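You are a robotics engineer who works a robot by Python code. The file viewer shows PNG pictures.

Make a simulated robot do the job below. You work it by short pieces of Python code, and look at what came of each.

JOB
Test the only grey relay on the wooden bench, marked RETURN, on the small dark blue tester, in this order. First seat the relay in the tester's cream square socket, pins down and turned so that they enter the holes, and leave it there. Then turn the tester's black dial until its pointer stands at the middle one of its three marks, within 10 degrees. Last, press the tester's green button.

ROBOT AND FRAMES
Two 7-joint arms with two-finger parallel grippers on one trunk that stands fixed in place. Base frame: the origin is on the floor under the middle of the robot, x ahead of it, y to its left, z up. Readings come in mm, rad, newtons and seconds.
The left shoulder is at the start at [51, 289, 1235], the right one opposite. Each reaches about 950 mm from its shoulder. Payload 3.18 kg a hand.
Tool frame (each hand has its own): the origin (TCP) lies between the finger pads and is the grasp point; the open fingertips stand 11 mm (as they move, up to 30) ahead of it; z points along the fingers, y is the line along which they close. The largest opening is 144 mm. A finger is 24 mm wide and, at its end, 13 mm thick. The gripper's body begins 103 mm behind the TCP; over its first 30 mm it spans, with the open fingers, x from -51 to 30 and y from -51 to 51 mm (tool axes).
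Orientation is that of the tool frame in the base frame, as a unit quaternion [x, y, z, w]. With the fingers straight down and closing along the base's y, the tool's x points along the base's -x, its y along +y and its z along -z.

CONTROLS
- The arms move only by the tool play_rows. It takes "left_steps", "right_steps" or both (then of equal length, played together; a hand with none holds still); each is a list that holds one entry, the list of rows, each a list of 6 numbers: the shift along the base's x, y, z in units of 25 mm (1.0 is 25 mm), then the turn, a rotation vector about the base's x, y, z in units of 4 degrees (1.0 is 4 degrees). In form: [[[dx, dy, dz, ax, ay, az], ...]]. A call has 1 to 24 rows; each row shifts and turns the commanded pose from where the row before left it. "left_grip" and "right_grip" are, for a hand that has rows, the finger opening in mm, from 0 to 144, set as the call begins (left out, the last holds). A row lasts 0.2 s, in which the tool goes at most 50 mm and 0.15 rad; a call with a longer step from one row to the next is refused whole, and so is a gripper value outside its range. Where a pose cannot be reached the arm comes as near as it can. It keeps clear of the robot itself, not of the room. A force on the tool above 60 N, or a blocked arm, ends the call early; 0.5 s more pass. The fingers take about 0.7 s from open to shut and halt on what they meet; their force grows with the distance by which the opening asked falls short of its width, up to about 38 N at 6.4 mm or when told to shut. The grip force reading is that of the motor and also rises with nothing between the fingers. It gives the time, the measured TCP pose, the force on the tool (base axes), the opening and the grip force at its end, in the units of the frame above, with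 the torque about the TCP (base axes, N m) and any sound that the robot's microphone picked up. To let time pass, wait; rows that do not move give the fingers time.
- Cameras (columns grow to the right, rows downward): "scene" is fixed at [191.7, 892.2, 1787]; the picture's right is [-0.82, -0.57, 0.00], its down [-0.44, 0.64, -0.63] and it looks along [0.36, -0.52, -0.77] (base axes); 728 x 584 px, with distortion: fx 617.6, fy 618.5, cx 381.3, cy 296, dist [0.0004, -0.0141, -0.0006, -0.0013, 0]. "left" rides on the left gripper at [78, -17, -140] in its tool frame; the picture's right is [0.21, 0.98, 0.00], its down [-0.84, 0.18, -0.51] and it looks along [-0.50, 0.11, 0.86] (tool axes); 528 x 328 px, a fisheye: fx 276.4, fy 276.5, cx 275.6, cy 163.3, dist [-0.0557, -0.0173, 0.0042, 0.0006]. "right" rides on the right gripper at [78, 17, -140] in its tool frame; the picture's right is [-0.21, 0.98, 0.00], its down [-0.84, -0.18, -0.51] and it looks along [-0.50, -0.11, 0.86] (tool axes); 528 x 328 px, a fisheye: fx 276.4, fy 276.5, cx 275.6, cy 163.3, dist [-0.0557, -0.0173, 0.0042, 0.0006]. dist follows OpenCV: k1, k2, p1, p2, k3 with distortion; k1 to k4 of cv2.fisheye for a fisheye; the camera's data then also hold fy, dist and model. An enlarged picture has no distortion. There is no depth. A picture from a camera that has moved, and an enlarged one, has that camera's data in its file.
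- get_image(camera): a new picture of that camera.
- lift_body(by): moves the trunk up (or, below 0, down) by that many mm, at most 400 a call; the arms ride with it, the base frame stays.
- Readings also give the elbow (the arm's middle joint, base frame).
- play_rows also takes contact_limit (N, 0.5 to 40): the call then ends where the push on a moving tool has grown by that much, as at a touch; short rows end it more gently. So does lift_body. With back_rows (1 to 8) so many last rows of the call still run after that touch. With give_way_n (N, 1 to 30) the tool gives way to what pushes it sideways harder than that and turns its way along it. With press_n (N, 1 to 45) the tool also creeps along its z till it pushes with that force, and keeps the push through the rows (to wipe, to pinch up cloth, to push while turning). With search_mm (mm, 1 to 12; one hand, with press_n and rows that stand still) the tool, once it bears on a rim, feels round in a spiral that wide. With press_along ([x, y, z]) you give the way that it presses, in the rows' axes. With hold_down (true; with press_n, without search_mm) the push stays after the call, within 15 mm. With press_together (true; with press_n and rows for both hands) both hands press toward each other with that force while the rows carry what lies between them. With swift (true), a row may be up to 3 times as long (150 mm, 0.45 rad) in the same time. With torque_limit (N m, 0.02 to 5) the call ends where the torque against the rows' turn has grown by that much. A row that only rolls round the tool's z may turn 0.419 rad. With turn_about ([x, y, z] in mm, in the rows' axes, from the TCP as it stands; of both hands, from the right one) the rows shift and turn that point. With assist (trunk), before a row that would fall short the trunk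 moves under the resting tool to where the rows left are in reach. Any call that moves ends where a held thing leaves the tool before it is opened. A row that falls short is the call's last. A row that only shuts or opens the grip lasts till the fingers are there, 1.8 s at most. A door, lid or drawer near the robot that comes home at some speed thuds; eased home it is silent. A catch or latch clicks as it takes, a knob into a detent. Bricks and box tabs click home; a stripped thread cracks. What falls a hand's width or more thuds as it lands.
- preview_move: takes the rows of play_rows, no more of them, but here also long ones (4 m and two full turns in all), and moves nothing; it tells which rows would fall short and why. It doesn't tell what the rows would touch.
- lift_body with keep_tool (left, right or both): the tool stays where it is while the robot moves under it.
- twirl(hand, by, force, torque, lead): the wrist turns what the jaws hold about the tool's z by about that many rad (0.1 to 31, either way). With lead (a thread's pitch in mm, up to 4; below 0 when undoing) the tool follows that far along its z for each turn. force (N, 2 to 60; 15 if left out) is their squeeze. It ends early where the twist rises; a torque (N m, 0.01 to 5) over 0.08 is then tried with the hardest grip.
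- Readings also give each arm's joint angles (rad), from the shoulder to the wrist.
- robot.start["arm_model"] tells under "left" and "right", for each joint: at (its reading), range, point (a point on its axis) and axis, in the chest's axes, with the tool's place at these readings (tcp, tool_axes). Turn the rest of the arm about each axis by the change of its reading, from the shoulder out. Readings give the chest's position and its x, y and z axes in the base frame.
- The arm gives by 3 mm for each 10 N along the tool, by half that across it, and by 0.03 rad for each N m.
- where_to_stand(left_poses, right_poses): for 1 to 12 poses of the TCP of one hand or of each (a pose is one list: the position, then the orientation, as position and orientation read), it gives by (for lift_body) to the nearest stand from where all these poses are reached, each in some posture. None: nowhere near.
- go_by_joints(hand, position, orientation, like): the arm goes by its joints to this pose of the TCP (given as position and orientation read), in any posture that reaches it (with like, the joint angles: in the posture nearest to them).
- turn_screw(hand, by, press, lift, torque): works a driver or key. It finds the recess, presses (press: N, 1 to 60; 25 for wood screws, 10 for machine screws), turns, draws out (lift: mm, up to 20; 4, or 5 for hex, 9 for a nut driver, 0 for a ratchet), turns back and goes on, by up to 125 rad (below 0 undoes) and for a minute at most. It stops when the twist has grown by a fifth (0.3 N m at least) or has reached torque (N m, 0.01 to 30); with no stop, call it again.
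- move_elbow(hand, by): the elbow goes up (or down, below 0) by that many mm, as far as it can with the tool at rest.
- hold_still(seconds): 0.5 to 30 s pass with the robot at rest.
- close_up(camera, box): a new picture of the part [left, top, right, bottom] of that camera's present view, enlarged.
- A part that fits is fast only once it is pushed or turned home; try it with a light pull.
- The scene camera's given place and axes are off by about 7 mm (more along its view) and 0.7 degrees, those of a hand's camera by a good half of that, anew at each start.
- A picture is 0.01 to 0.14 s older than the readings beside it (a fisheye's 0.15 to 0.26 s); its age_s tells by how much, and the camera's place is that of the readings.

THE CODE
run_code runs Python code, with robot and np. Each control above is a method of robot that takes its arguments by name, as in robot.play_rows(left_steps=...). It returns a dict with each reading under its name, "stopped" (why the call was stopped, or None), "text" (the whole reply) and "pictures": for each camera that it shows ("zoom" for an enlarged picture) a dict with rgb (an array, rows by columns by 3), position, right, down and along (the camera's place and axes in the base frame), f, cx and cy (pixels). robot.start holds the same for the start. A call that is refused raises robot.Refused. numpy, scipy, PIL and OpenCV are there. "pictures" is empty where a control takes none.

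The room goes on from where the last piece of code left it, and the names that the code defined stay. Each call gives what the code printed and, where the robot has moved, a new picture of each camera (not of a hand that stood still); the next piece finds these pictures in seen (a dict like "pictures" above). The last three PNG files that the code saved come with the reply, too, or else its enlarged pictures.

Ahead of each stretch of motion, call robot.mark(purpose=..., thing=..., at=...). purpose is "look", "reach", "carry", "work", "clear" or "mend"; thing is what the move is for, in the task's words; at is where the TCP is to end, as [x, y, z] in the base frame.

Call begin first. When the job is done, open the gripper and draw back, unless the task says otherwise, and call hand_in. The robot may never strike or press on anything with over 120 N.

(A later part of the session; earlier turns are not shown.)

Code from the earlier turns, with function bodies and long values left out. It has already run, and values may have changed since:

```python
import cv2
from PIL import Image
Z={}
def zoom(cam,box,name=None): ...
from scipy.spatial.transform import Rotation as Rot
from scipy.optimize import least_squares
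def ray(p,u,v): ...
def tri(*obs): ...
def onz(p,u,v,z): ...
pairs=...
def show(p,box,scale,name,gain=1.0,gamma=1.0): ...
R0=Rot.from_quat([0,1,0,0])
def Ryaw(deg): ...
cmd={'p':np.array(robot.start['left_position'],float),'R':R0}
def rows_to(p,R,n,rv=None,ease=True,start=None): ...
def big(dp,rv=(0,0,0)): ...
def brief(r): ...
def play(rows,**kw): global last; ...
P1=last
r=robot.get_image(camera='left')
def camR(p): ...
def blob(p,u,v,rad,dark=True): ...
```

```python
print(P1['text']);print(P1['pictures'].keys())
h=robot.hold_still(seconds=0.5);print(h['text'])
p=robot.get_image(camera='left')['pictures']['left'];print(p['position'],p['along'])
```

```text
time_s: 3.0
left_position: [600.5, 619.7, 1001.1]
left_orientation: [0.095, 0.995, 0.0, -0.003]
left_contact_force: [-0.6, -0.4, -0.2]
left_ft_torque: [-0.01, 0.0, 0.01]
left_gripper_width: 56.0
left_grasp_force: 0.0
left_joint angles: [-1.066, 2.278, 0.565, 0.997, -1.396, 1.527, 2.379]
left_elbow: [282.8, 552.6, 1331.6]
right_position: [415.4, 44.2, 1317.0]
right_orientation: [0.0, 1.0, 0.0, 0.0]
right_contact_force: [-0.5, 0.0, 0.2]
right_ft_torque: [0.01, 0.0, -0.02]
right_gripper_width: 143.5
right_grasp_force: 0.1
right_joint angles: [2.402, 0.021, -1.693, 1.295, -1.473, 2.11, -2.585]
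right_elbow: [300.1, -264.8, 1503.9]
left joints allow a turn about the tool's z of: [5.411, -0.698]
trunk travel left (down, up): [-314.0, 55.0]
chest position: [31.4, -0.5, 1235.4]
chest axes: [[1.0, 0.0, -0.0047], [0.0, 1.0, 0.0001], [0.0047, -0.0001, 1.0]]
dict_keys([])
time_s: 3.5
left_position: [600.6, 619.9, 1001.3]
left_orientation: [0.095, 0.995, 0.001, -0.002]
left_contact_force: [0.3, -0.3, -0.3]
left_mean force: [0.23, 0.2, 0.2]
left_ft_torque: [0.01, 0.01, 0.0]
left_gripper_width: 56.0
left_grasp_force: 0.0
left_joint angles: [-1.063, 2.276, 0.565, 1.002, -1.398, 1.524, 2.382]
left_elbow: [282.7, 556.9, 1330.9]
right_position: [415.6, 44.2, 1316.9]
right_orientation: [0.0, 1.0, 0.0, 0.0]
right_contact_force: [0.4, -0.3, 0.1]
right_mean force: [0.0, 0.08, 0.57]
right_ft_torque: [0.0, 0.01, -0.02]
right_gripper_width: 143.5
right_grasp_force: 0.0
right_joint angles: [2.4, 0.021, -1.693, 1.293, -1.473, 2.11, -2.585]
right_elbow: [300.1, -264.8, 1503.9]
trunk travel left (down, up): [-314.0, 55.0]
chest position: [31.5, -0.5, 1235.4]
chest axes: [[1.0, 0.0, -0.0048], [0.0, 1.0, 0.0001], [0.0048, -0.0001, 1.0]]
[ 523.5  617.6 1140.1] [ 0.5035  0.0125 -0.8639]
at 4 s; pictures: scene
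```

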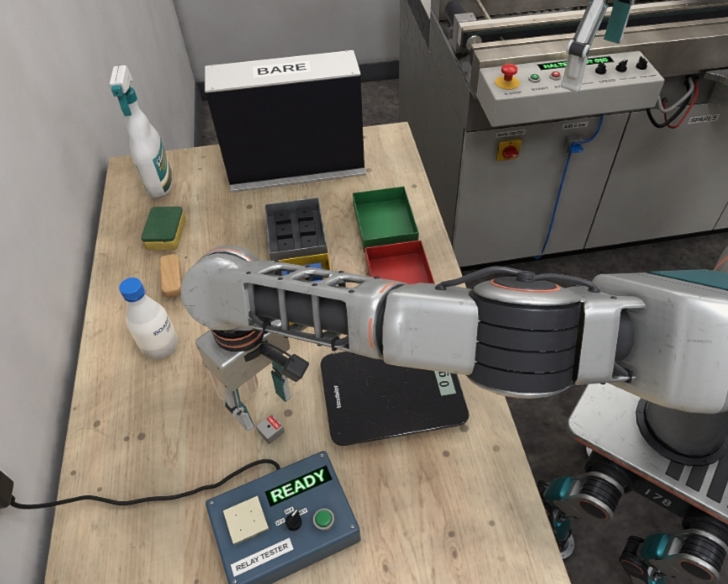

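```python
np.set_printoptions(precision=2)
P1b=h
zoom('left',[220,75,310,150],'l1b_rel');zoom('left',[415,0,495,100],'l1b_sock');zoom('scene',[210,355,320,450],'s1b_fing')
def cdir(p,u,v):
    if 'model' in p:
        o,d=ray(p,u,v);return camR(p).T@d
    d=np.array([(u-p['cx'])/p['f'],(v-p['cy'])/p['f'],1]);return d/np.linalg.norm(d)
obs=[] # cam, view id, pic, name,u,v,sigma(px)
def add(cam,vid,pic,name,u,v,rad=0,s=1.0):
    p=Z[pic]
    if rad: u,v=blob(p,u,v,rad)
    obs.append((cam,vid,pic,name,u,v,s))
for n,q in zip(['h1','h2','h3','h4'],[(399,206.7),(429.5,298),(297.5,387),(251.7,241.7)]): add('scene','s','s_sock',n,*q,14)
for n,q in zip(['h1','h2','h3','h4'],[(211.5,283.5),(252.5,248.5),(308,285),(244,337.5)]): add('left','l0','l_sock',n,*q,8,.5)
for n,q in zip(['h1','h2','h3','h4'],[(136.5,329),(184,276),(244,309),(169,386.5)]): add('left','l1','l1_sock',n,*q,9,.5);add('left','l1b','l1b_sock',n,*q,9,.5)
add('scene','s','s_rel','rel',350,276,24);add('left','l0','l_rel','rel',270.5,292,13,.5);add('right','r0','r_rel','rel',272,287.5,13,.5)
add('left','l1','l1_rel','rel',357.5,291,24,.5);add('left','l1b','l1b_rel','rel',357.5,291,24,.5)
add('scene','s','s_rel','knot',554,136,60,2);add('left','l0','l_rel','knot',133,235,30);add('right','r0','r_rel','knot',68,297,30);add('left','l1','l1_rel','knot',88,236,0,3)
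for k in ('screwA','screwB','screwC','screwD','ptr_tip','ptr_in'):
    add('scene','s','s_tes',k,*pairs[k][0]);add('left','l0','l_tes',k,*pairs[k][1],0,.7)
add('left','l1','l1_sock','screwC',516,142,0,1.5);add('right','r1','r1_fing','screwA',307.5,84.5,0,.7);add('right','r1','r1_fing','screwD',485.5,169.5,0,.7)
# pad corners (tool frame): sx, sy, tip?
padL=[((1,-1,1),(30+323/3,90+70/3)),((-1,-1,1),(30+279/3,90+366/3)),((1,-1,0),(30+148/3,90+460/3)),((-1,-1,0),(30+110/3,90+815/3)),
      ((1,1,1),(340+146/3,150+48/3)),((-1,1,1),(340+56/3,150+324/3)),((1,1,0),(340+337/3,150+487/3)),((-1,1,0),(340+202/3,150+812/3))]
padS=[((1,-1,1),(180+772/2.5,70+546/2.5)),((-1,-1,1),(180+618/2.5,70+396/2.5)),((1,-1,0),(180+698/2.5,70+228/2.5)),((-1,-1,0),(180+548/2.5,70+78/2.5)),((1,1,1),(180+306/2.5,70+920/2.5))]
Mn=np.array([[0.2096,0.9778,0],[-0.8426,0.1806,-0.5074],[-0.4961,0.1063,0.8617]]).T;u_,_,v_=np.linalg.svd(Mn);Mn=u_@v_
tn=np.array([78,-17,-140.])
def BA(verbose=True):
    names=sorted({o[3] for o in obs});vids=sorted({o[1] for o in obs if o[0]!='scene'})
    X0=[tri(*[(Z[o[2]],o[4],o[5]) for o in obs if o[3]==n])[0] for n in names]
    cams=['scene','left','right']
    def unpack(x):
        C={c:x[6*i:6*i+6] for i,c in enumerate(cams)};k=18
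        V={v:x[k+6*i:k+6*i+6] for i,v in enumerate(vids)};k+=6*len(vids);V['s']=np.zeros(6)
        P={n:x[k+3*i:k+3*i+3] for i,n in enumerate(names)};k+=3*len(names)
        return C,V,P,x[k:]
    def pose(p,c,v):
        R=camR(p);return np.array(p['position'])+R@(c[:3]+v[:3]),R@Rot.from_rotvec((c[3:]+v[3:])/1000).as_matrix()
    def res(x,pr=False):
        C,V,P,F=unpack(x);out=[]
        for cam,vid,pic,n,u,v,s in obs:
            p=Z[pic];o,R=pose(p,C[cam],V[vid]);q=R.T@(P[n]-o)
            e=[(q[0]/q[2]*p['f']+p['cx']-u)/s,(q[1]/q[2]*p['f']+p['cy']-v)/s];out+=e
            if pr and np.hypot(*e)>1.5:print(pic,n,np.array(e))
        c=C['left'];tc=tn+Mn@c[:3];Mc=Mn@Rot.from_rotvec(c[3:]/1000).as_matrix()
        o,R=pose(Z['l1_fing'],c,V['l1']);Rt=R@Mc.T;pt=o-Rt@tc
        def pad(k): return np.array([k[0]*F[0],k[1]*(F[1] if k[2] else F[4]),F[2] if k[2] else F[3]])
        for lst,pic,cam,vid in ((padL,'l1_fing','left','l1'),(padS,'s1_fing','scene','s')):
            p=Z[pic];o,R=pose(p,C[cam],V[vid])
            for k,(u,v) in lst:
                q=R.T@(pt+Rt@pad(k)-o);e=[(q[0]/q[2]*p['f']+p['cx']-u+.33),(q[1]/q[2]*p['f']+p['cy']-v+.33)];out+=e
                if pr: print(pic,k,np.array(e))
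        for cam,(a,b) in zip(cams,((5,8),(2.5,5),(2.5,5))): out+=list(C[cam][:3]/a)+list(C[cam][3:]/b)
        for v in vids: out+=list(V[v][:3]/0.7)+list(V[v][3:]/2.5)
        out+=[(F[0]-12)/.5,(F[1]-28)/.5,(F[2]-28.5)/1.5,(F[4]-F[1])/.5]
        if pr: print('tool at l1',pt,np.degrees((Rot.from_matrix(Rt)*R0.inv()).as_rotvec()))
        return np.array(out)
    x0=np.r_[np.zeros(18+6*len(vids)),np.ravel(X0),12,28,28,-20,28]
    s=least_squares(res,x0);C,V,P,F=unpack(s.x)
    if verbose:
        res(s.x,True);print(s.cost,C,V,F,sep='\n')
        for n in P:print(n,P[n])
    return C,V,P,F,pose
C,V,P,F,pose=BA()
```

```text
l1b_rel 5.55 times; it has an f, cx and cy of its own (528, 528, 3) 1535.2 327.5 560.4
l1b_sock 2.11 times; it has an f, cx and cy of its own (528, 528, 3) 581.9 -336.0 661.4
s1b_fing 6.12 times; it has an f, cx and cy of its own (581, 728, 3) 3780.1 1075.1 -360.6
l1_fing (1, -1, 1) [-0.05  2.06]
l1_fing (-1, -1, 1) [-0.27 -0.61]
l1_fing (1, -1, 0) [ 1.73 -0.58]
l1_fing (-1, -1, 0) [-0.93  0.7 ]
l1_fing (1, 1, 1) [0.69 1.17]
l1_fing (-1, 1, 1) [ 0.65 -1.11]
l1_fing (1, 1, 0) [-0.19 -0.17]
l1_fing (-1, 1, 0) [-0.76 -0.12]
s1_fing (1, -1, 1) [0.14 0.34]
s1_fing (-1, -1, 1) [1.  0.6]
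s1_fing (1, -1, 0) [1.83 0.  ]
s1_fing (-1, -1, 0) [-1.49 -1.04]
s1_fing (1, 1, 1) [0.47 0.15]
tool at l1 [ 601.96  619.36 1000.61] [ -0.22   0.44 -10.88]
30.240139209273043
{'scene': array([-1.65, -3.38,  3.36,  1.73, -7.49,  9.42]), 'left': array([-0.81, -0.75,  3.11, -0.88,  0.5 , -4.45]), 'right': array([-0.21,  0.55, -0.43,  0.2 ,  0.36,  4.72])}
{'l0': array([ 0.2 ,  0.09, -0.13, -2.42,  1.74,  1.23]), 'l1': array([ 0.03, -0.17, -0.74,  2.92, -0.23, -2.95]), 'l1b': array([-0.15,  0.01,  0.87, -0.83, -1.39, -0.01]), 'r0': array([ 0.  ,  0.07, -0.02, -0.07,  0.06,  1.09]), 'r1': array([-0.02, -0.02, -0.02,  0.12,  0.03,  0.09]), 's': array([0., 0., 0., 0., 0., 0.])}
[ 11.92  28.41  27.59 -29.17  30.25]
h1 [521.96 742.81 957.74]
h2 [509.9  749.96 957.72]
h3 [516.67 769.26 957.66]
h4 [535.62 758.04 957.68]
knot [603.62 579.69 899.96]
ptr_in [465.85 719.56 976.85]
ptr_tip [466.38 710.85 976.6 ]
rel [602.85 622.33 923.22]
screwA [494.66 623.88 953.76]
screwB [398.16 681.05 952.5 ]
screwC [480.76 820.98 952.56]
screwD [577.69 763.83 952.78]
at 4 s; pictures: 039_zoom.png, 040_zoom.png, 041_zoom.png
```

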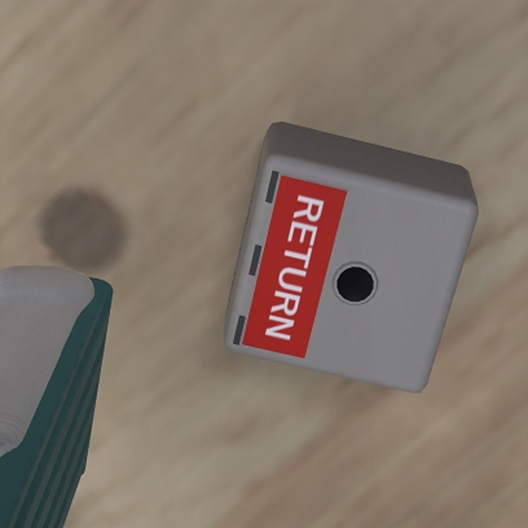

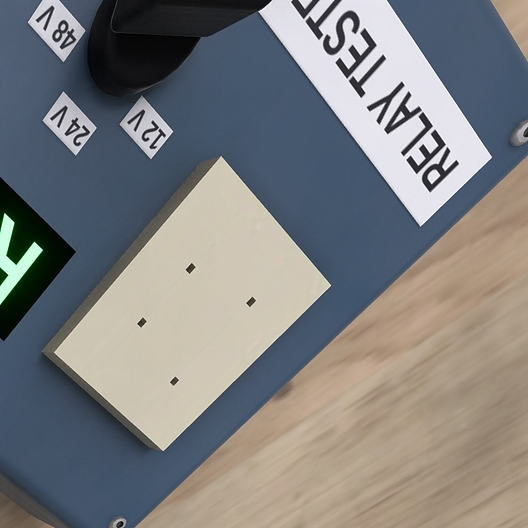

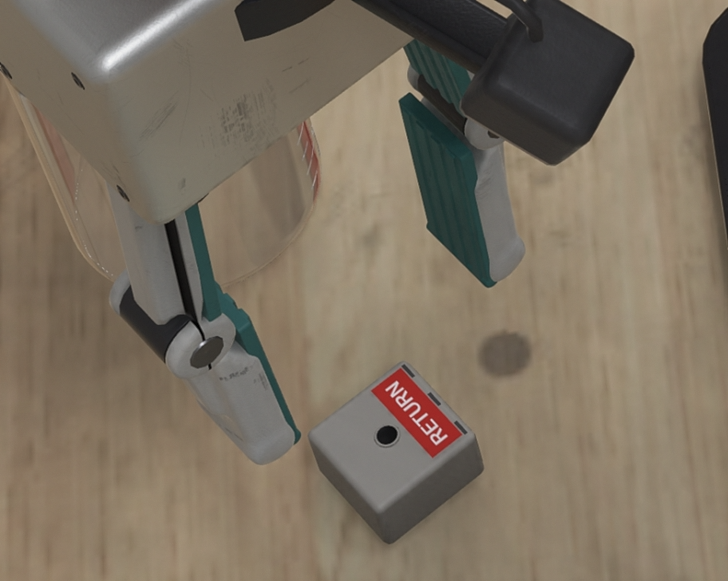

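```python
def cp(pic,cam,vid=None):
    p=Z[pic] if isinstance(pic,str) else pic
    o,R=pose(p,C[cam],V[vid] if vid else np.zeros(6));q=dict(p);q.update(position=o,right=R[:,0],down=R[:,1],along=R[:,2]);return q
def proj(p,X):
    q=(np.array(X)-p['position'])@camR(p);return np.stack([q[...,0]/q[...,2]*p['f']+p['cx'],q[...,1]/q[...,2]*p['f']+p['cy']],-1)
def ortho(p,c,yaw,half=25,s=10,grid=5):
    a=np.radians(yaw);ex=np.array([np.cos(a),np.sin(a),0]);ey=np.array([-np.sin(a),np.cos(a),0])
    n=int(2*half*s);jj,ii=np.meshgrid(np.arange(n),np.arange(n))
    X=np.array(c)+((jj/s-half)[...,None])*ex+((half-ii/s)[...,None])*ey
    uv=proj(p,X).astype(np.float32);im=cv2.remap(p['rgb'],uv[...,0],uv[...,1],cv2.INTER_CUBIC)
    if grid:
        ov=im.copy()
        for k in np.arange(-half,half+.1,grid):
            t=int(round((k+half)*s));col=(255,255,0) if abs(k)<1e-6 else (0,255,255)
            cv2.line(ov,(t,0),(t,n),col,1);cv2.line(ov,(0,t),(n,t),col,1)
        im=cv2.addWeighted(im,.7,ov,.3,0)
    return im
c=np.array([602.85,622.33,923.0])
Image.fromarray(np.hstack([ortho(cp('l1b_rel','left','l1b'),c,-11),ortho(cp('s_rel','scene'),c,-11),ortho(cp('r_rel','right','r0'),c,-11)])).save('a.png')
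def toolpose(p):
    c=C['left'];tc=tn+Mn@c[:3];Mc=Mn@Rot.from_rotvec(c[3:]/1000).as_matrix()
    Rt=camR(p)@Mc.T;return p['position']-Rt@tc,Rt
pt,Rt=toolpose(cp('l1b_rel','left','l1b'));print(pt,np.degrees((Rot.from_matrix(Rt)*R0.inv()).as_rotvec()),pt+Rt@[0,0,22])
```

```text
[603.27 619.49 999.08] [ -0.     0.2  -10.87] [603.19 619.5  977.08]
at 4 s; pictures: a.png
```

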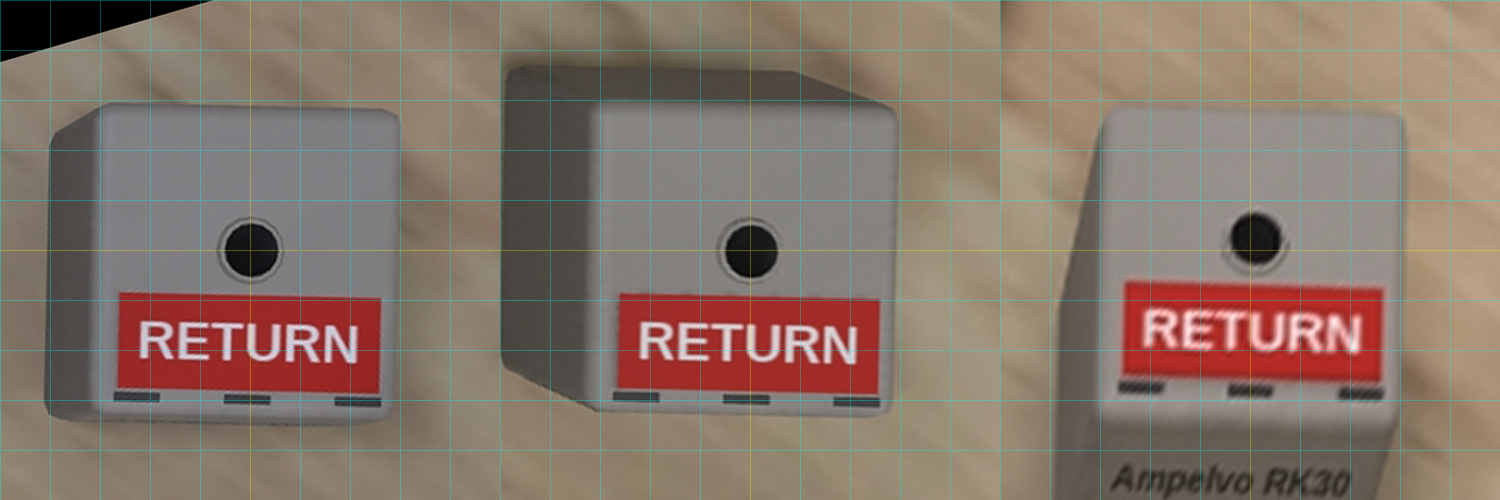

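```python
g=cmd['p']+[-0.7,1.5,-62.0]
robot.mark(purpose='reach',thing='grey relay marked RETURN',at=[float(x) for x in g])
play(rows_to(g,Ryaw(-12.4),5)+[[0]*6])
zoom('left',[205,100,355,240],'l2_fing');zoom('scene',[225,380,315,455],'s2_fing')
p=cp('l2_fing','left');pt,Rt=toolpose(p);print(pt,np.degrees((Rot.from_matrix(Rt)*R0.inv()).as_rotvec()))
```

```text
t 5.0 stopped None pos [600.5, 624.1, 937.3] F [0.1, -0.9, 0.0] T [0.01, 0.02, 0.01] w 56.0 g 0.1
 rot [  0.    -0.34 -12.17] [0.106, 0.994, 0.0, 0.003] q [-1.161, 2.285, 0.517, 1.002, -1.278, 1.353, 2.396] elbow [288.9, 551.2, 1308.5]
  ["left joints allow a turn about the tool's z of: [5.411, -0.698]"]
l2_fing 3.31 times; it has an f, cx and cy of its own (528, 528, 3) 914.1 247.2 238.8
s2_fing 7.75 times; it has an f, cx and cy of its own (581, 728, 3) 4788.7 1226.2 -650.3
[600.93 623.12 938.46] [ -0.06  -0.34 -12.4 ]
at 5 s; pictures: scene, left, 043_zoom.png, 044_zoom.png
```

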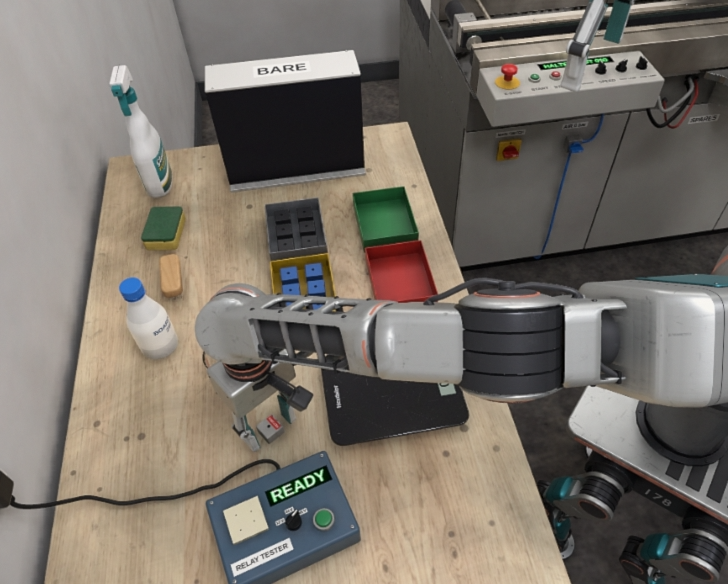

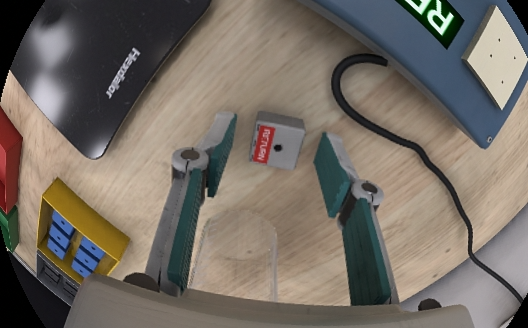

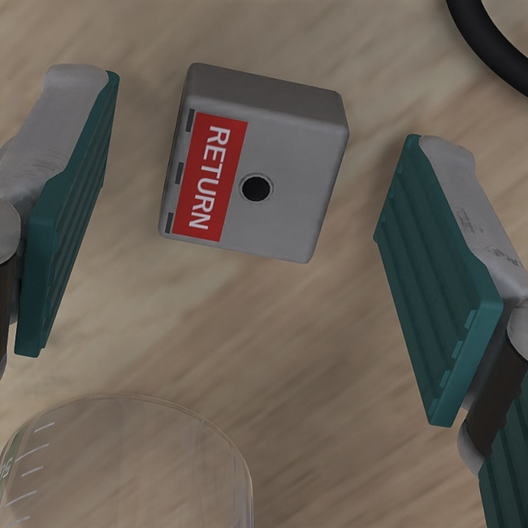

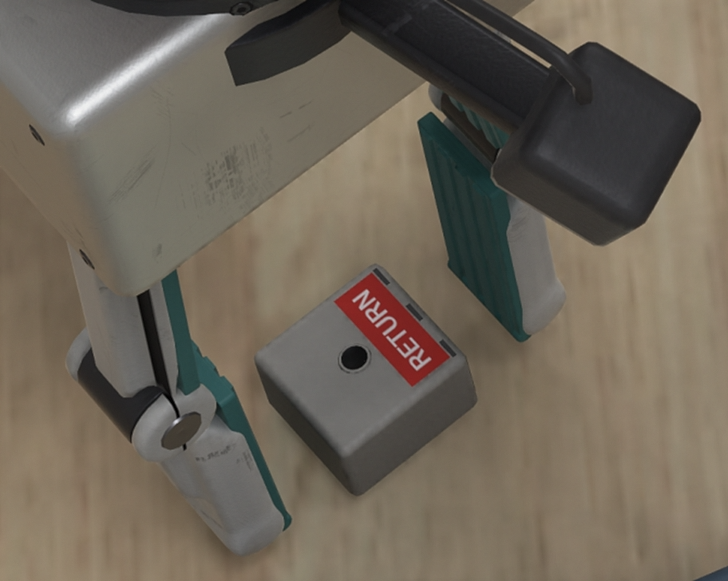

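```python
def red_corners(p):
    a=p['rgb'].astype(float);red=a[...,0]-0.5*(a[...,1]+a[...,2])
    red=red/(a.sum(2)/3+10)
    m=(red>0.6).astype(np.uint8);m=cv2.morphologyEx(m,cv2.MORPH_CLOSE,np.ones((5,5),np.uint8))
    cs,_=cv2.findContours(m,cv2.RETR_EXTERNAL,cv2.CHAIN_APPROX_NONE);c=max(cs,key=cv2.contourArea)
    q=cv2.approxPolyDP(cv2.convexHull(c),6,True)[:,0].astype(float);assert len(q)==4,q
    from scipy.ndimage import map_coordinates as mc
    ch=a[...,1];L=[]
    for i in range(4):
        A,B=q[i],q[(i+1)%4];d=(B-A)/np.linalg.norm(B-A);n=np.array([d[1],-d[0]])
        if n@(A-q.mean(0))<0:n=-n
        pts=[]
        for t in np.linspace(.1,.9,40):
            s=np.linspace(-2.5,3.5,61);xy=A+(B-A)*t+s[:,None]*n
            v=mc(a[...,0]-a[...,1],[xy[:,1],xy[:,0]],order=1);th=(v[:8].mean()+v[-8:].mean())/2
            pts.append(xy[min(60,(v>th).sum())])
        pts=np.array(pts,np.float32);vx,vy,x0,y0=cv2.fitLine(pts,cv2.DIST_HUBER,0,.01,.01).ravel();L.append(np.cross([x0,y0,1],[x0+vx*100,y0+vy*100,1]))
    out=[]
    for i in range(4):
        x=np.cross(L[i-1],L[i]);out.append(x[:2]/x[2])
    return np.array(out)
for pic,cam,vid in (('l1_rel','left','l1'),('l1b_rel','left','l1b'),('s_rel','scene',None),('l2_fing','left',None)):
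    q=cp(pic,cam,vid);X=np.array([onz(q,*uv,923.1) for uv in red_corners(q)])
    print(pic,X.mean(0),[(round(np.linalg.norm(X[i]-X[i-1]),2),round(np.degrees(np.arctan2(*(X[i]-X[i-1])[1::-1])),2)) for i in range(4)])
X=onz(p,256,188,923.1);print(X,Rt.T@(X-pt))
```

```text
l1_rel [600.95 613.31 923.1 ] [(np.float64(26.19), np.float64(167.62)), (np.float64(9.53), np.float64(77.75)), (np.float64(26.2), np.float64(-12.31)), (np.float64(9.56), np.float64(-102.26))]
l1b_rel [600.93 613.27 923.1 ] [(np.float64(26.14), np.float64(167.73)), (np.float64(9.57), np.float64(77.74)), (np.float64(26.15), np.float64(-12.34)), (np.float64(9.53), np.float64(-102.31))]
s_rel [600.86 613.23 923.1 ] [(np.float64(9.5), np.float64(-102.14)), (np.float64(26.06), np.float64(167.68)), (np.float64(9.5), np.float64(77.84)), (np.float64(26.06), np.float64(-12.32))]
l2_fing [599.06 614.75 923.1 ] [(np.float64(25.76), np.float64(167.43)), (np.float64(9.39), np.float64(77.54)), (np.float64(25.72), np.float64(-12.56)), (np.float64(9.39), np.float64(-102.23))]
[600.92 623.69 923.1 ] [ 0.22  0.57 15.36]
at 5 s; pictures: none, as the robot has not moved
```

```python
play([big([0,0,-1.5])]+[[0]*6]*3,left_grip=24)
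zoom('left',[230,100,330,200],'l3_fing');zoom('scene',[225,380,315,455],'s3_fing')
# where would the right camera see a lifted, tipped relay?
def fproj(p,X):
    q=(np.array(X,float)-p['position'])@camR(p);r=np.hypot(q[0],q[1]);th=np.arctan2(r,q[2]);k=p['dist']
    td=th*(1+k[0]*th**2+k[1]*th**4+k[2]*th**6+k[3]*th**8);return np.array([p['cx']+p['f']*td*q[0]/r,p['cy']+p['fy']*td*q[1]/r])
pr=robot.start['pictures']['right']
for X in ([600,620,1000],[590,600,1030],[570,600,1020],[560,620,1010],[600,580,1050]):
    d=np.array(X)-pr['position'];print(X,fproj(pr,X),np.degrees(np.arctan2(-d[2],np.hypot(d[0],d[1]))))
```

```text
t 6.3 stopped None pos [599.2, 622.6, 937.7] F [0.0, -0.9, -0.3] T [0.01, 0.01, 0.03] w 31.7 g 36.8
 rot [  0.    -0.34 -12.17] [0.106, 0.994, 0.0, 0.003] q [-1.162, 2.286, 0.518, 1.002, -1.278, 1.349, 2.402] elbow [288.9, 551.2, 1308.5]
  ["left joints allow a turn about the tool's z of: [5.411, -0.698]"]
l3_fing 5.10 times; it has an f, cx and cy of its own (528, 528, 3) 1408.8 240.0 335.8
s3_fing 7.75 times; it has an f, cx and cy of its own (581, 728, 3) 4788.7 1226.2 -650.3
[600, 620, 1000] [511.75 119.09] 36.572288137064135
[590, 600, 1030] [514.88 121.14] 35.72764850122502
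[570, 600, 1020] [513.44 112.  ] 36.73960911420093
[560, 620, 1010] [515.52 106.14] 36.681340016676096
[600, 580, 1050] [514.83 129.29] 35.05772451945399
at 6 s; pictures: scene, left, 047_zoom.png, 048_zoom.png
```

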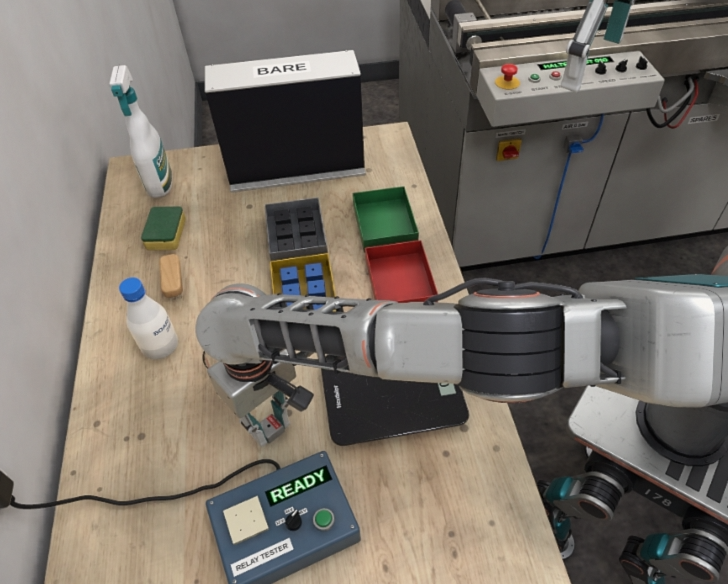

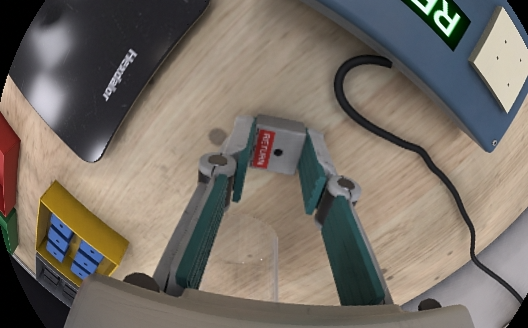

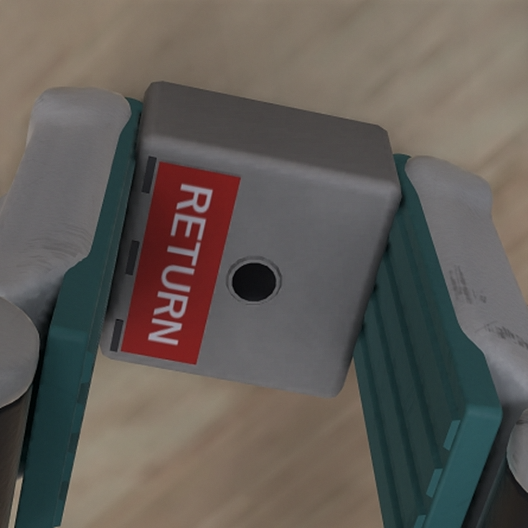

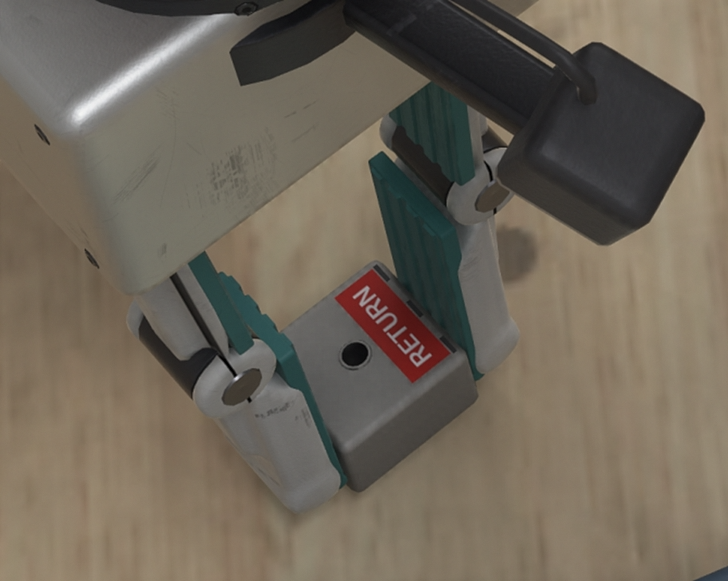

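```python
def cand(X,az,below):
    d=pr['position']-np.array(X,float);dist=np.linalg.norm(d);d/=dist;a=np.radians(az)
    for t in np.radians(np.arange(0,90,.5)):
        z=np.array([np.sin(t)*np.cos(a),np.sin(t)*np.sin(a),-np.cos(t)])
        if z@d>=np.sin(np.radians(below)):break
    rv=np.array([np.sin(a),-np.cos(a),0])*t
    tcp=np.array(X)-35*z;R=Rot.from_rotvec(rv)*cmd['R']
    return tcp,rv,R,dist,R.inv().apply(d)
for X in ([560,590,1025],[545,560,1050],[530,530,1075],[520,580,1030]):
  for az in (-114,-95,-80):
    tcp,rv,R,dist,dt=cand(X,az,10)
    r=robot.preview_move(left_steps=[[big([0,0,45]),big(tcp-cmd['p']-[0,0,45],np.degrees(rv))]])
    print(X,az,round(np.degrees(np.linalg.norm(rv))),fproj(pr,X),round(dist),dt,round(np.linalg.norm(tcp-251*R.apply([0,0,1])-[51,289,1235])),r['text'][:150])
```

```text
[560, 590, 1025] -114 48 [512.92 109.31] 717 [ 0.18 -0.97  0.18] 773 left hand would fall short: row 2 (row 2: joint 1 at its end (1 is at the shoulder); short by 53.0 mm and 0.611 rad; no clear posture reaches the last
[560, 590, 1025] -95 49 [512.92 109.31] 717 [ 0.12 -0.98  0.18] 738 left hand would fall short: row 2 (row 2: joint 1 at its end (1 is at the shoulder); short by 42.0 mm and 0.471 rad; no clear posture reaches the last
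[560, 590, 1025] -80 54 [512.92 109.31] 717 [ 0.06 -0.98  0.18] 707 left hand would fall short: row 2 (row 2: joint 1 at its end (1 is at the shoulder); short by 22.0 mm and 0.279 rad; the last pose is in reach with th
[545, 560, 1050] -114 48 [513.13 108.39] 675 [ 0.18 -0.97  0.18] 742 left hand would fall short: row 2 (row 2: joint 1 at its end (1 is at the shoulder); short by 68.0 mm and 0.524 rad; no clear posture reaches the last
[545, 560, 1050] -95 49 [513.13 108.39] 675 [ 0.12 -0.98  0.18] 707 left hand would fall short: row 2 (row 2: joint 1 at its end (1 is at the shoulder); short by 36.0 mm and 0.279 rad; the last pose is in reach with th
[545, 560, 1050] -80 53 [513.13 108.39] 675 [ 0.06 -0.98  0.17] 673 every row is in reach
[530, 530, 1075] -114 48 [513.36 107.36] 633 [ 0.17 -0.97  0.18] 713 left hand would fall short: row 2 (row 2: joint 1 at its end (1 is at the shoulder); short by 60.0 mm and 0.349 rad; no clear posture reaches the last
[530, 530, 1075] -95 49 [513.36 107.36] 633 [ 0.11 -0.98  0.18] 676 every row is in reach
[530, 530, 1075] -80 53 [513.36 107.36] 633 [ 0.06 -0.98  0.18] 641 every row is in reach
[520, 580, 1030] -114 48 [513.26  94.6 ] 695 [ 0.13 -0.97  0.18] 739 left hand would fall short: row 2 (row 2: joint 1 at its end (1 is at the shoulder); short by 60.0 mm and 0.506 rad; no clear posture reaches the last
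[520, 580, 1030] -95 49 [513.26  94.6 ] 695 [ 0.07 -0.98  0.17] 703 left hand would fall short: row 2 (row 2: joint 1 at its end (1 is at the shoulder); short by 30.0 mm and 0.244 rad; another posture of the arm reache
[520, 580, 1030] -80 53 [513.26  94.6 ] 695 [ 0.01 -0.98  0.18] 672 every row is in reach
at 6 s; pictures: scene
```

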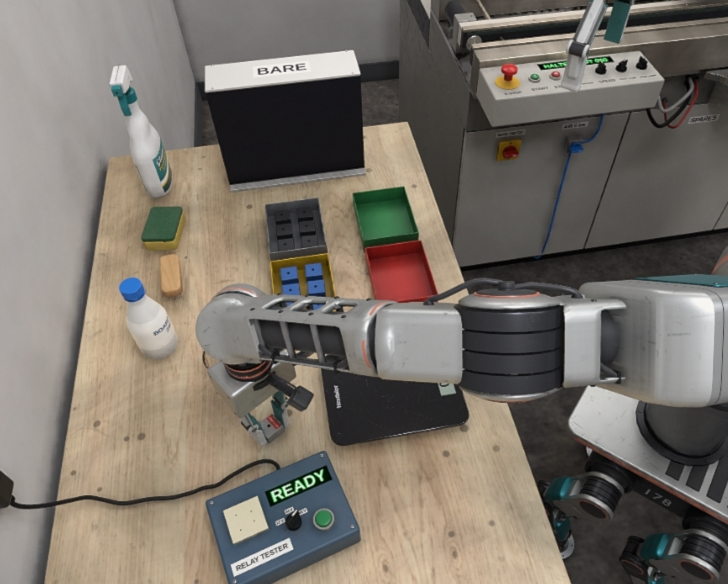

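```python
def curve(ctrl,Rf,n):
    # ctrl: Bezier points after the present one; Rf(t): orientation along the way
    pts=np.array([cmd['p']]+[np.array(c,float) for c in ctrl]);t=np.linspace(0,1,n+1);t=0.5*t+0.5*(3*t**2-2*t**3)
    def bz(s):
        q=pts.copy()
        while len(q)>1:q=q[:-1]*(1-s)+q[1:]*s
        return q[0]
    rows=[big(bz(t[i+1])-bz(t[i]),np.degrees((Rf(t[i+1])*Rf(t[i]).inv()).as_rotvec())) for i in range(n)]
    a=np.array(rows);print('max step',np.linalg.norm(a[:,:3],axis=1).max()*25,np.radians(np.linalg.norm(a[:,3:],axis=1).max()*4))
    return rows
Xl=[525,568,1042];tcp,rvl,Rl,dist,dt=cand(Xl,-80,12);Rg=cmd['R']
ramp=lambda t,a=0.15,b=1.0:np.clip((t-a)/(b-a),0,1)
rows=curve([cmd['p']+[0,0,95],tcp],lambda t:Rot.from_rotvec(rvl*ramp(t))*Rg,11)
pv=robot.preview_move(left_steps=[rows])['text'];print(pv,fproj(pr,Xl))
if pv.startswith('every'):
    robot.mark(purpose='look',thing='pins of the grey relay',at=[float(x) for x in tcp])
    play(rows+[[0]*6])
    u,v=fproj(pr,Xl)
    zoom('right',[int(u-16),int(v-15),min(528,int(u+14)),int(v+15)],'r4')
    zoom('left',[230,100,330,200],'l4_fing')
```

```text
max step 17.202730579802996 0.1281209125187863
every row is in reach [513.55  98.7 ]
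t 9.1 stopped None pos [520.5, 595.2, 1061.7] F [-0.3, -0.1, 0.3] T [-0.02, 0.06, 0.02] w 31.7 g 37.1
 rot [-52.97 -15.27 -11.33] [0.095, 0.882, -0.444, 0.128] q [-1.094, 2.023, 0.471, 0.796, -0.754, 2.068, 1.597] elbow [219.4, 608.2, 1287.8]
  ["left joints allow a turn about the tool's z of: [4.538, -2.094]"]
r4 4.31 times; it has an f, cx and cy of its own (528, 528, 3) 1191.7 -1361.2 720.1
l4_fing 5.10 times; it has an f, cx and cy of its own (528, 528, 3) 1408.8 240.0 335.8
at 9 s; pictures: scene, left, 065_zoom.png, 066_zoom.png
```

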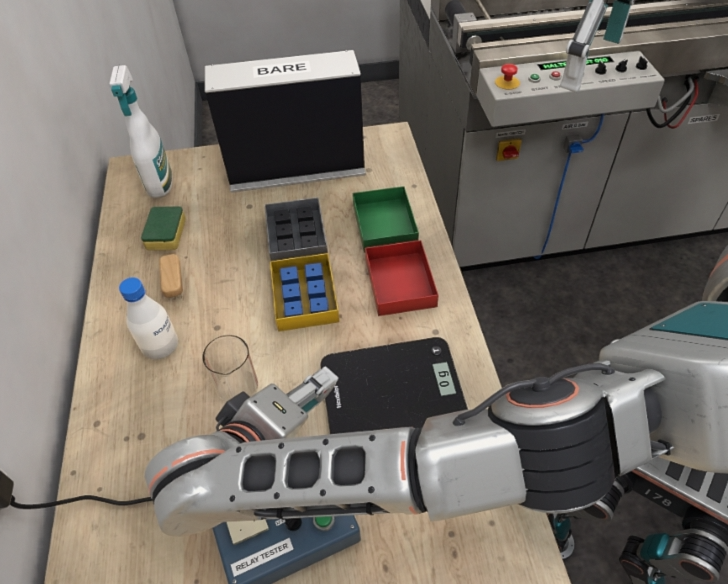

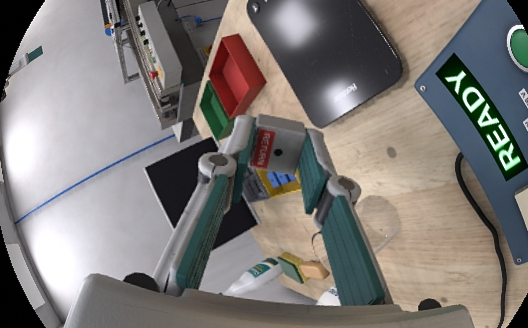

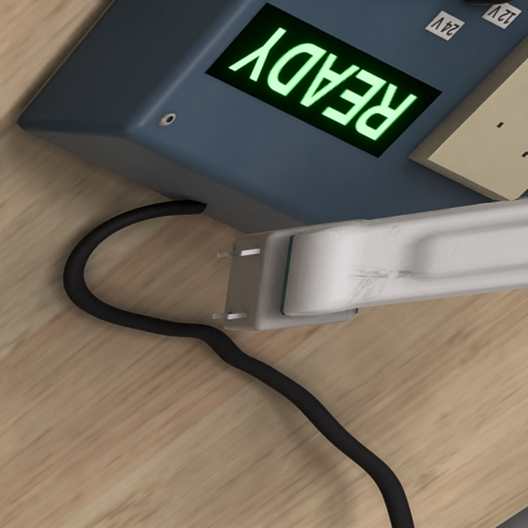

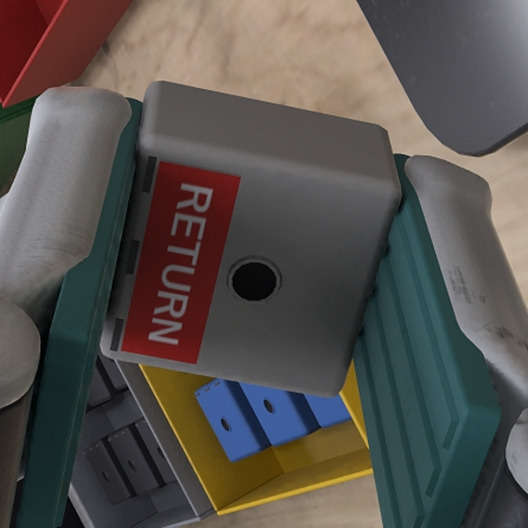

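```python
ims=[zoom('right',[506,91,522,108],'r4b') for i in range(4)]
avg=np.mean([i['rgb'].astype(float) for i in ims],0).astype(np.uint8);Z['r4b']=dict(ims[0],rgb=avg)
Image.fromarray(avg).save('a.png')
show(avg,[170,170,370,370],5,'b.png')
```

```text
r4b 7.13 times; it has an f, cx and cy of its own (528, 528, 3) 1969.7 -2421.0 986.1
r4b 7.13 times; it has an f, cx and cy of its own (528, 528, 3) 1969.7 -2421.0 986.1
r4b 7.13 times; it has an f, cx and cy of its own (528, 528, 3) 1969.7 -2421.0 986.1
r4b 7.13 times; it has an f, cx and cy of its own (528, 528, 3) 1969.7 -2421.0 986.1
at 9 s; pictures: a.png, b.png
```

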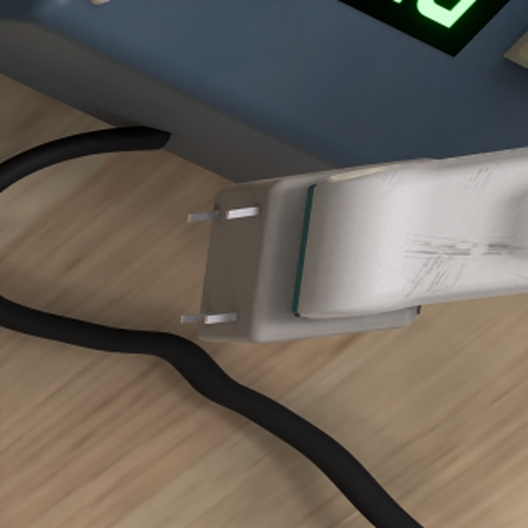

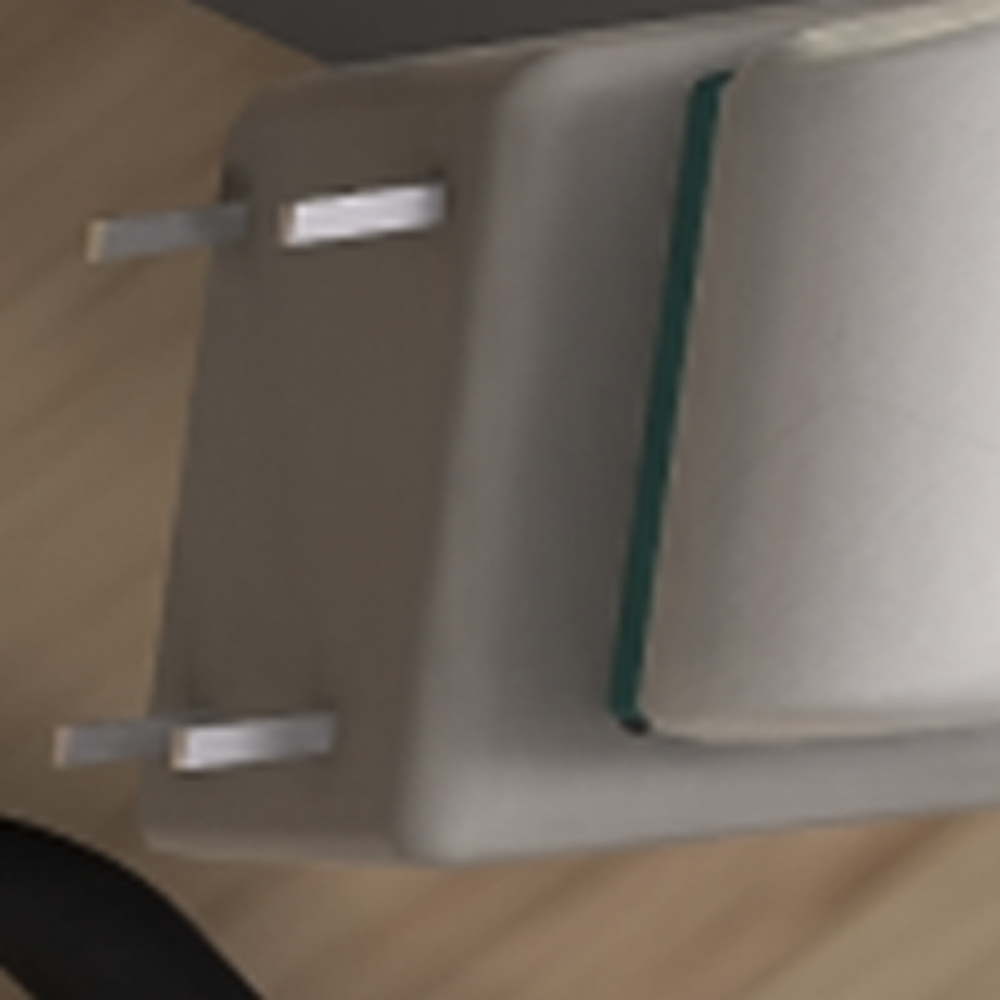

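```python
p=cp('l4_fing','left');pt,Rt=toolpose(p);print(pt)
q=cp('r4b','right')
tips=np.array([(93,242),(286,225),(60,747),(178,749)])/5+170-0.4
roots=np.array([(246,222),(442,203),(335,732)])/5+170-0.4
base=np.array([(10,7),(10,-7),(-10,-11),(-10,11.)])
import itertools
for name,a in (('narrow +x',0),('narrow +y',90),('narrow -x',180),('narrow -y',270)):
    xy=Rot.from_euler('z',a,degrees=True).apply(np.c_[base,np.zeros(4)])+[0,0,40]
    uv=proj(q,pt+xy@Rt.T)
    best=min((np.abs((uv[list(pm)]-uv.mean(0))-(tips-tips.mean(0))).max(),pm) for pm in itertools.permutations(range(4)))
    print(name,best,tips.mean(0)-uv.mean(0))
# relay in the tool frame, from the label
def ptool(p):
    pt,Rt=toolpose(p);q=dict(p);q.update(position=Rt.T@(p['position']-pt),right=Rt.T@p['right'],down=Rt.T@p['down'],along=Rt.T@p['along']);return q
def inhand(pic):
    t=ptool(cp(pic,'left'));uv=red_corners(t)
    X=np.array([onz(t,*w,17) for w in uv]);sg=np.sign(X-X.mean(0))[:,:2]
    M=np.c_[sg*[26.1/2,9.52/2],np.zeros(4)]
    def f(x): return np.r_[(proj(t,Rot.from_rotvec(x[3:]).apply(M)+x[:3])-uv).ravel()/.3,x[3:5]/.02]
    s=least_squares(f,np.r_[X.mean(0),0,0,0]);print(pic,'label',s.x[:3],np.degrees(s.x[3:]),s.cost);return s.x
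for k in ('l2_fing','l3_fing','l4_fing'): lab=inhand(k)
t=ptool(p);print('vent',onz(t,254,281.5,lab[2]))
Image.fromarray(np.hstack([ortho(t,[0,0,lab[2]+.5],0,20,15,1*5),ortho(t,[0,0,lab[2]+18.5],0,20,15,5)])).save('a.png')
xy=np.c_[-base,np.full(4,40)];off=tips.mean(0)-proj(q,pt+xy@Rt.T).mean(0)
im=cv2.resize(avg[170:370,170:450],None,fx=4,fy=4,interpolation=cv2.INTER_CUBIC)
def ln(A,B,col):
    a,b=[tuple(np.round((proj(q,pt+Rt@np.array(w,float))+off-170+.375)*4).astype(int).tolist()) for w in (A,B)];cv2.line(im,a,b,col,1)
for w in xy: ln(w,w-[0,0,4],(255,0,0))
cs=[(15,16),(15,-16),(-15,-16),(-15,16)]
for i in range(4):
    ln((*cs[i],36),(*cs[i-1],36),(0,255,0));ln((*cs[i],36),(*cs[i],17),(0,255,0))
Image.fromarray(im).save('b.png')
```

```text
[ 520.18  593.45 1061.26]
narrow +x (np.float64(9.026979313528017), (0, 1, 3, 2)) [31.27  9.48]
narrow +y (np.float64(15.429095470158472), (1, 2, 0, 3)) [31.23  9.46]
narrow -x (np.float64(2.2825570745870607), (2, 3, 1, 0)) [31.26  9.5 ]
narrow -y (np.float64(15.819979956610439), (3, 0, 2, 1)) [31.23  9.45]
l2_fing label [-0.98 -8.44 17.53] [0.27 0.3  0.16] 0.11316618879683994
l3_fing label [-1.34 -8.34 12.16] [0.47 0.48 0.01] 0.2158107789996639
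l4_fing label [-1.24 -8.33 12.08] [0.4  0.56 0.02] 0.25970285451734576
vent [-1.28  0.93 12.08]
at 9 s; pictures: a.png, b.png
```

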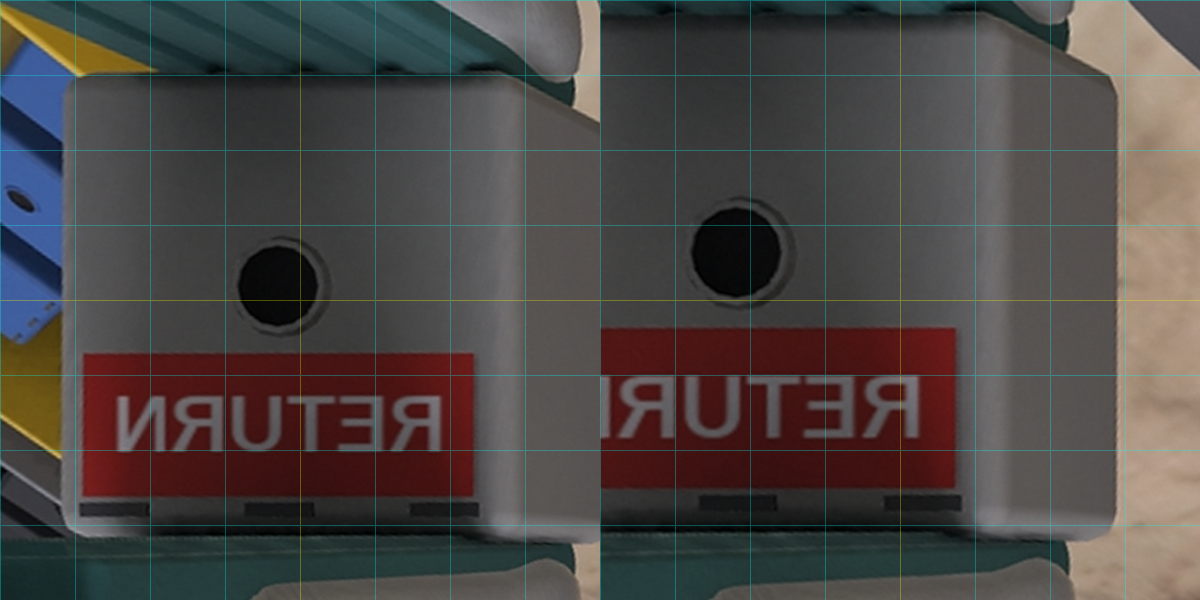

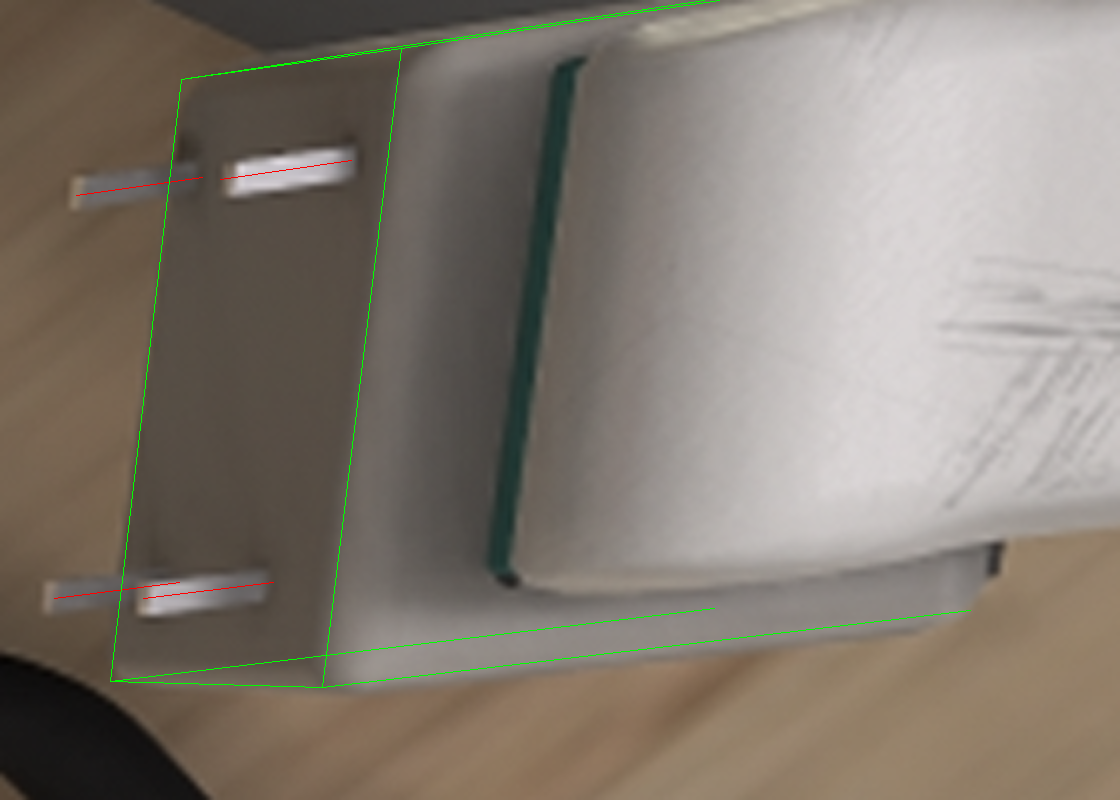

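```python
H=np.array([P[k] for k in ('h1','h2','h3','h4')]);SC=H.mean(0)
d=H[0]+H[1]-H[2]-H[3];e=H[0]-H[1]+H[3]-H[2];print(SC,np.degrees(np.arctan2(d[1],d[0])),np.degrees(np.arctan2(e[1],e[0]))-90)
Rs=Ryaw(-120.55)
hov=SC-Rs.apply([-1.1,-0.4,31.1])+[0,0,20]+[-0.7,1.0,0]
Ra=cmd['R'];rv=(Rs*Ra.inv()).as_rotvec()
rows=curve([[hov[0],hov[1]-40,1072],[hov[0],hov[1],1060],hov],lambda t:Rot.from_rotvec(rv*ramp(t,0,.97))*Ra,19)
pv=robot.preview_move(left_steps=[rows+[big([0,0,-25])]])['text'];print(pv,hov)
if pv.startswith('every'):
    robot.mark(purpose='carry',thing="grey relay to the tester's cream socket",at=[float(hov[0]),float(hov[1]),989.])
    play(rows+[[0]*6]*2)
    zoom('left',[215,75,345,190],'l5');zoom('scene',[205,470,295,555],'s5')
```

```text
[521.04 755.02 957.7 ] -120.63420847649233 -120.6517519427743
max step 15.036835590635771 0.13875100764779422
left hand would fall short: row 2, 3, 4, 5, 6, 7, 8, 9, 10, 11, 12, 13, 20 (row 2: joint 1 at its end (1 is at the shoulder); short by 4.0 mm and 0.017 rad; another posture of the arm reaches the last pose; with assist the robot looks for a place from which the rows are in reach) [ 521.24  756.76 1008.8 ]
at 9 s; pictures: scene
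```

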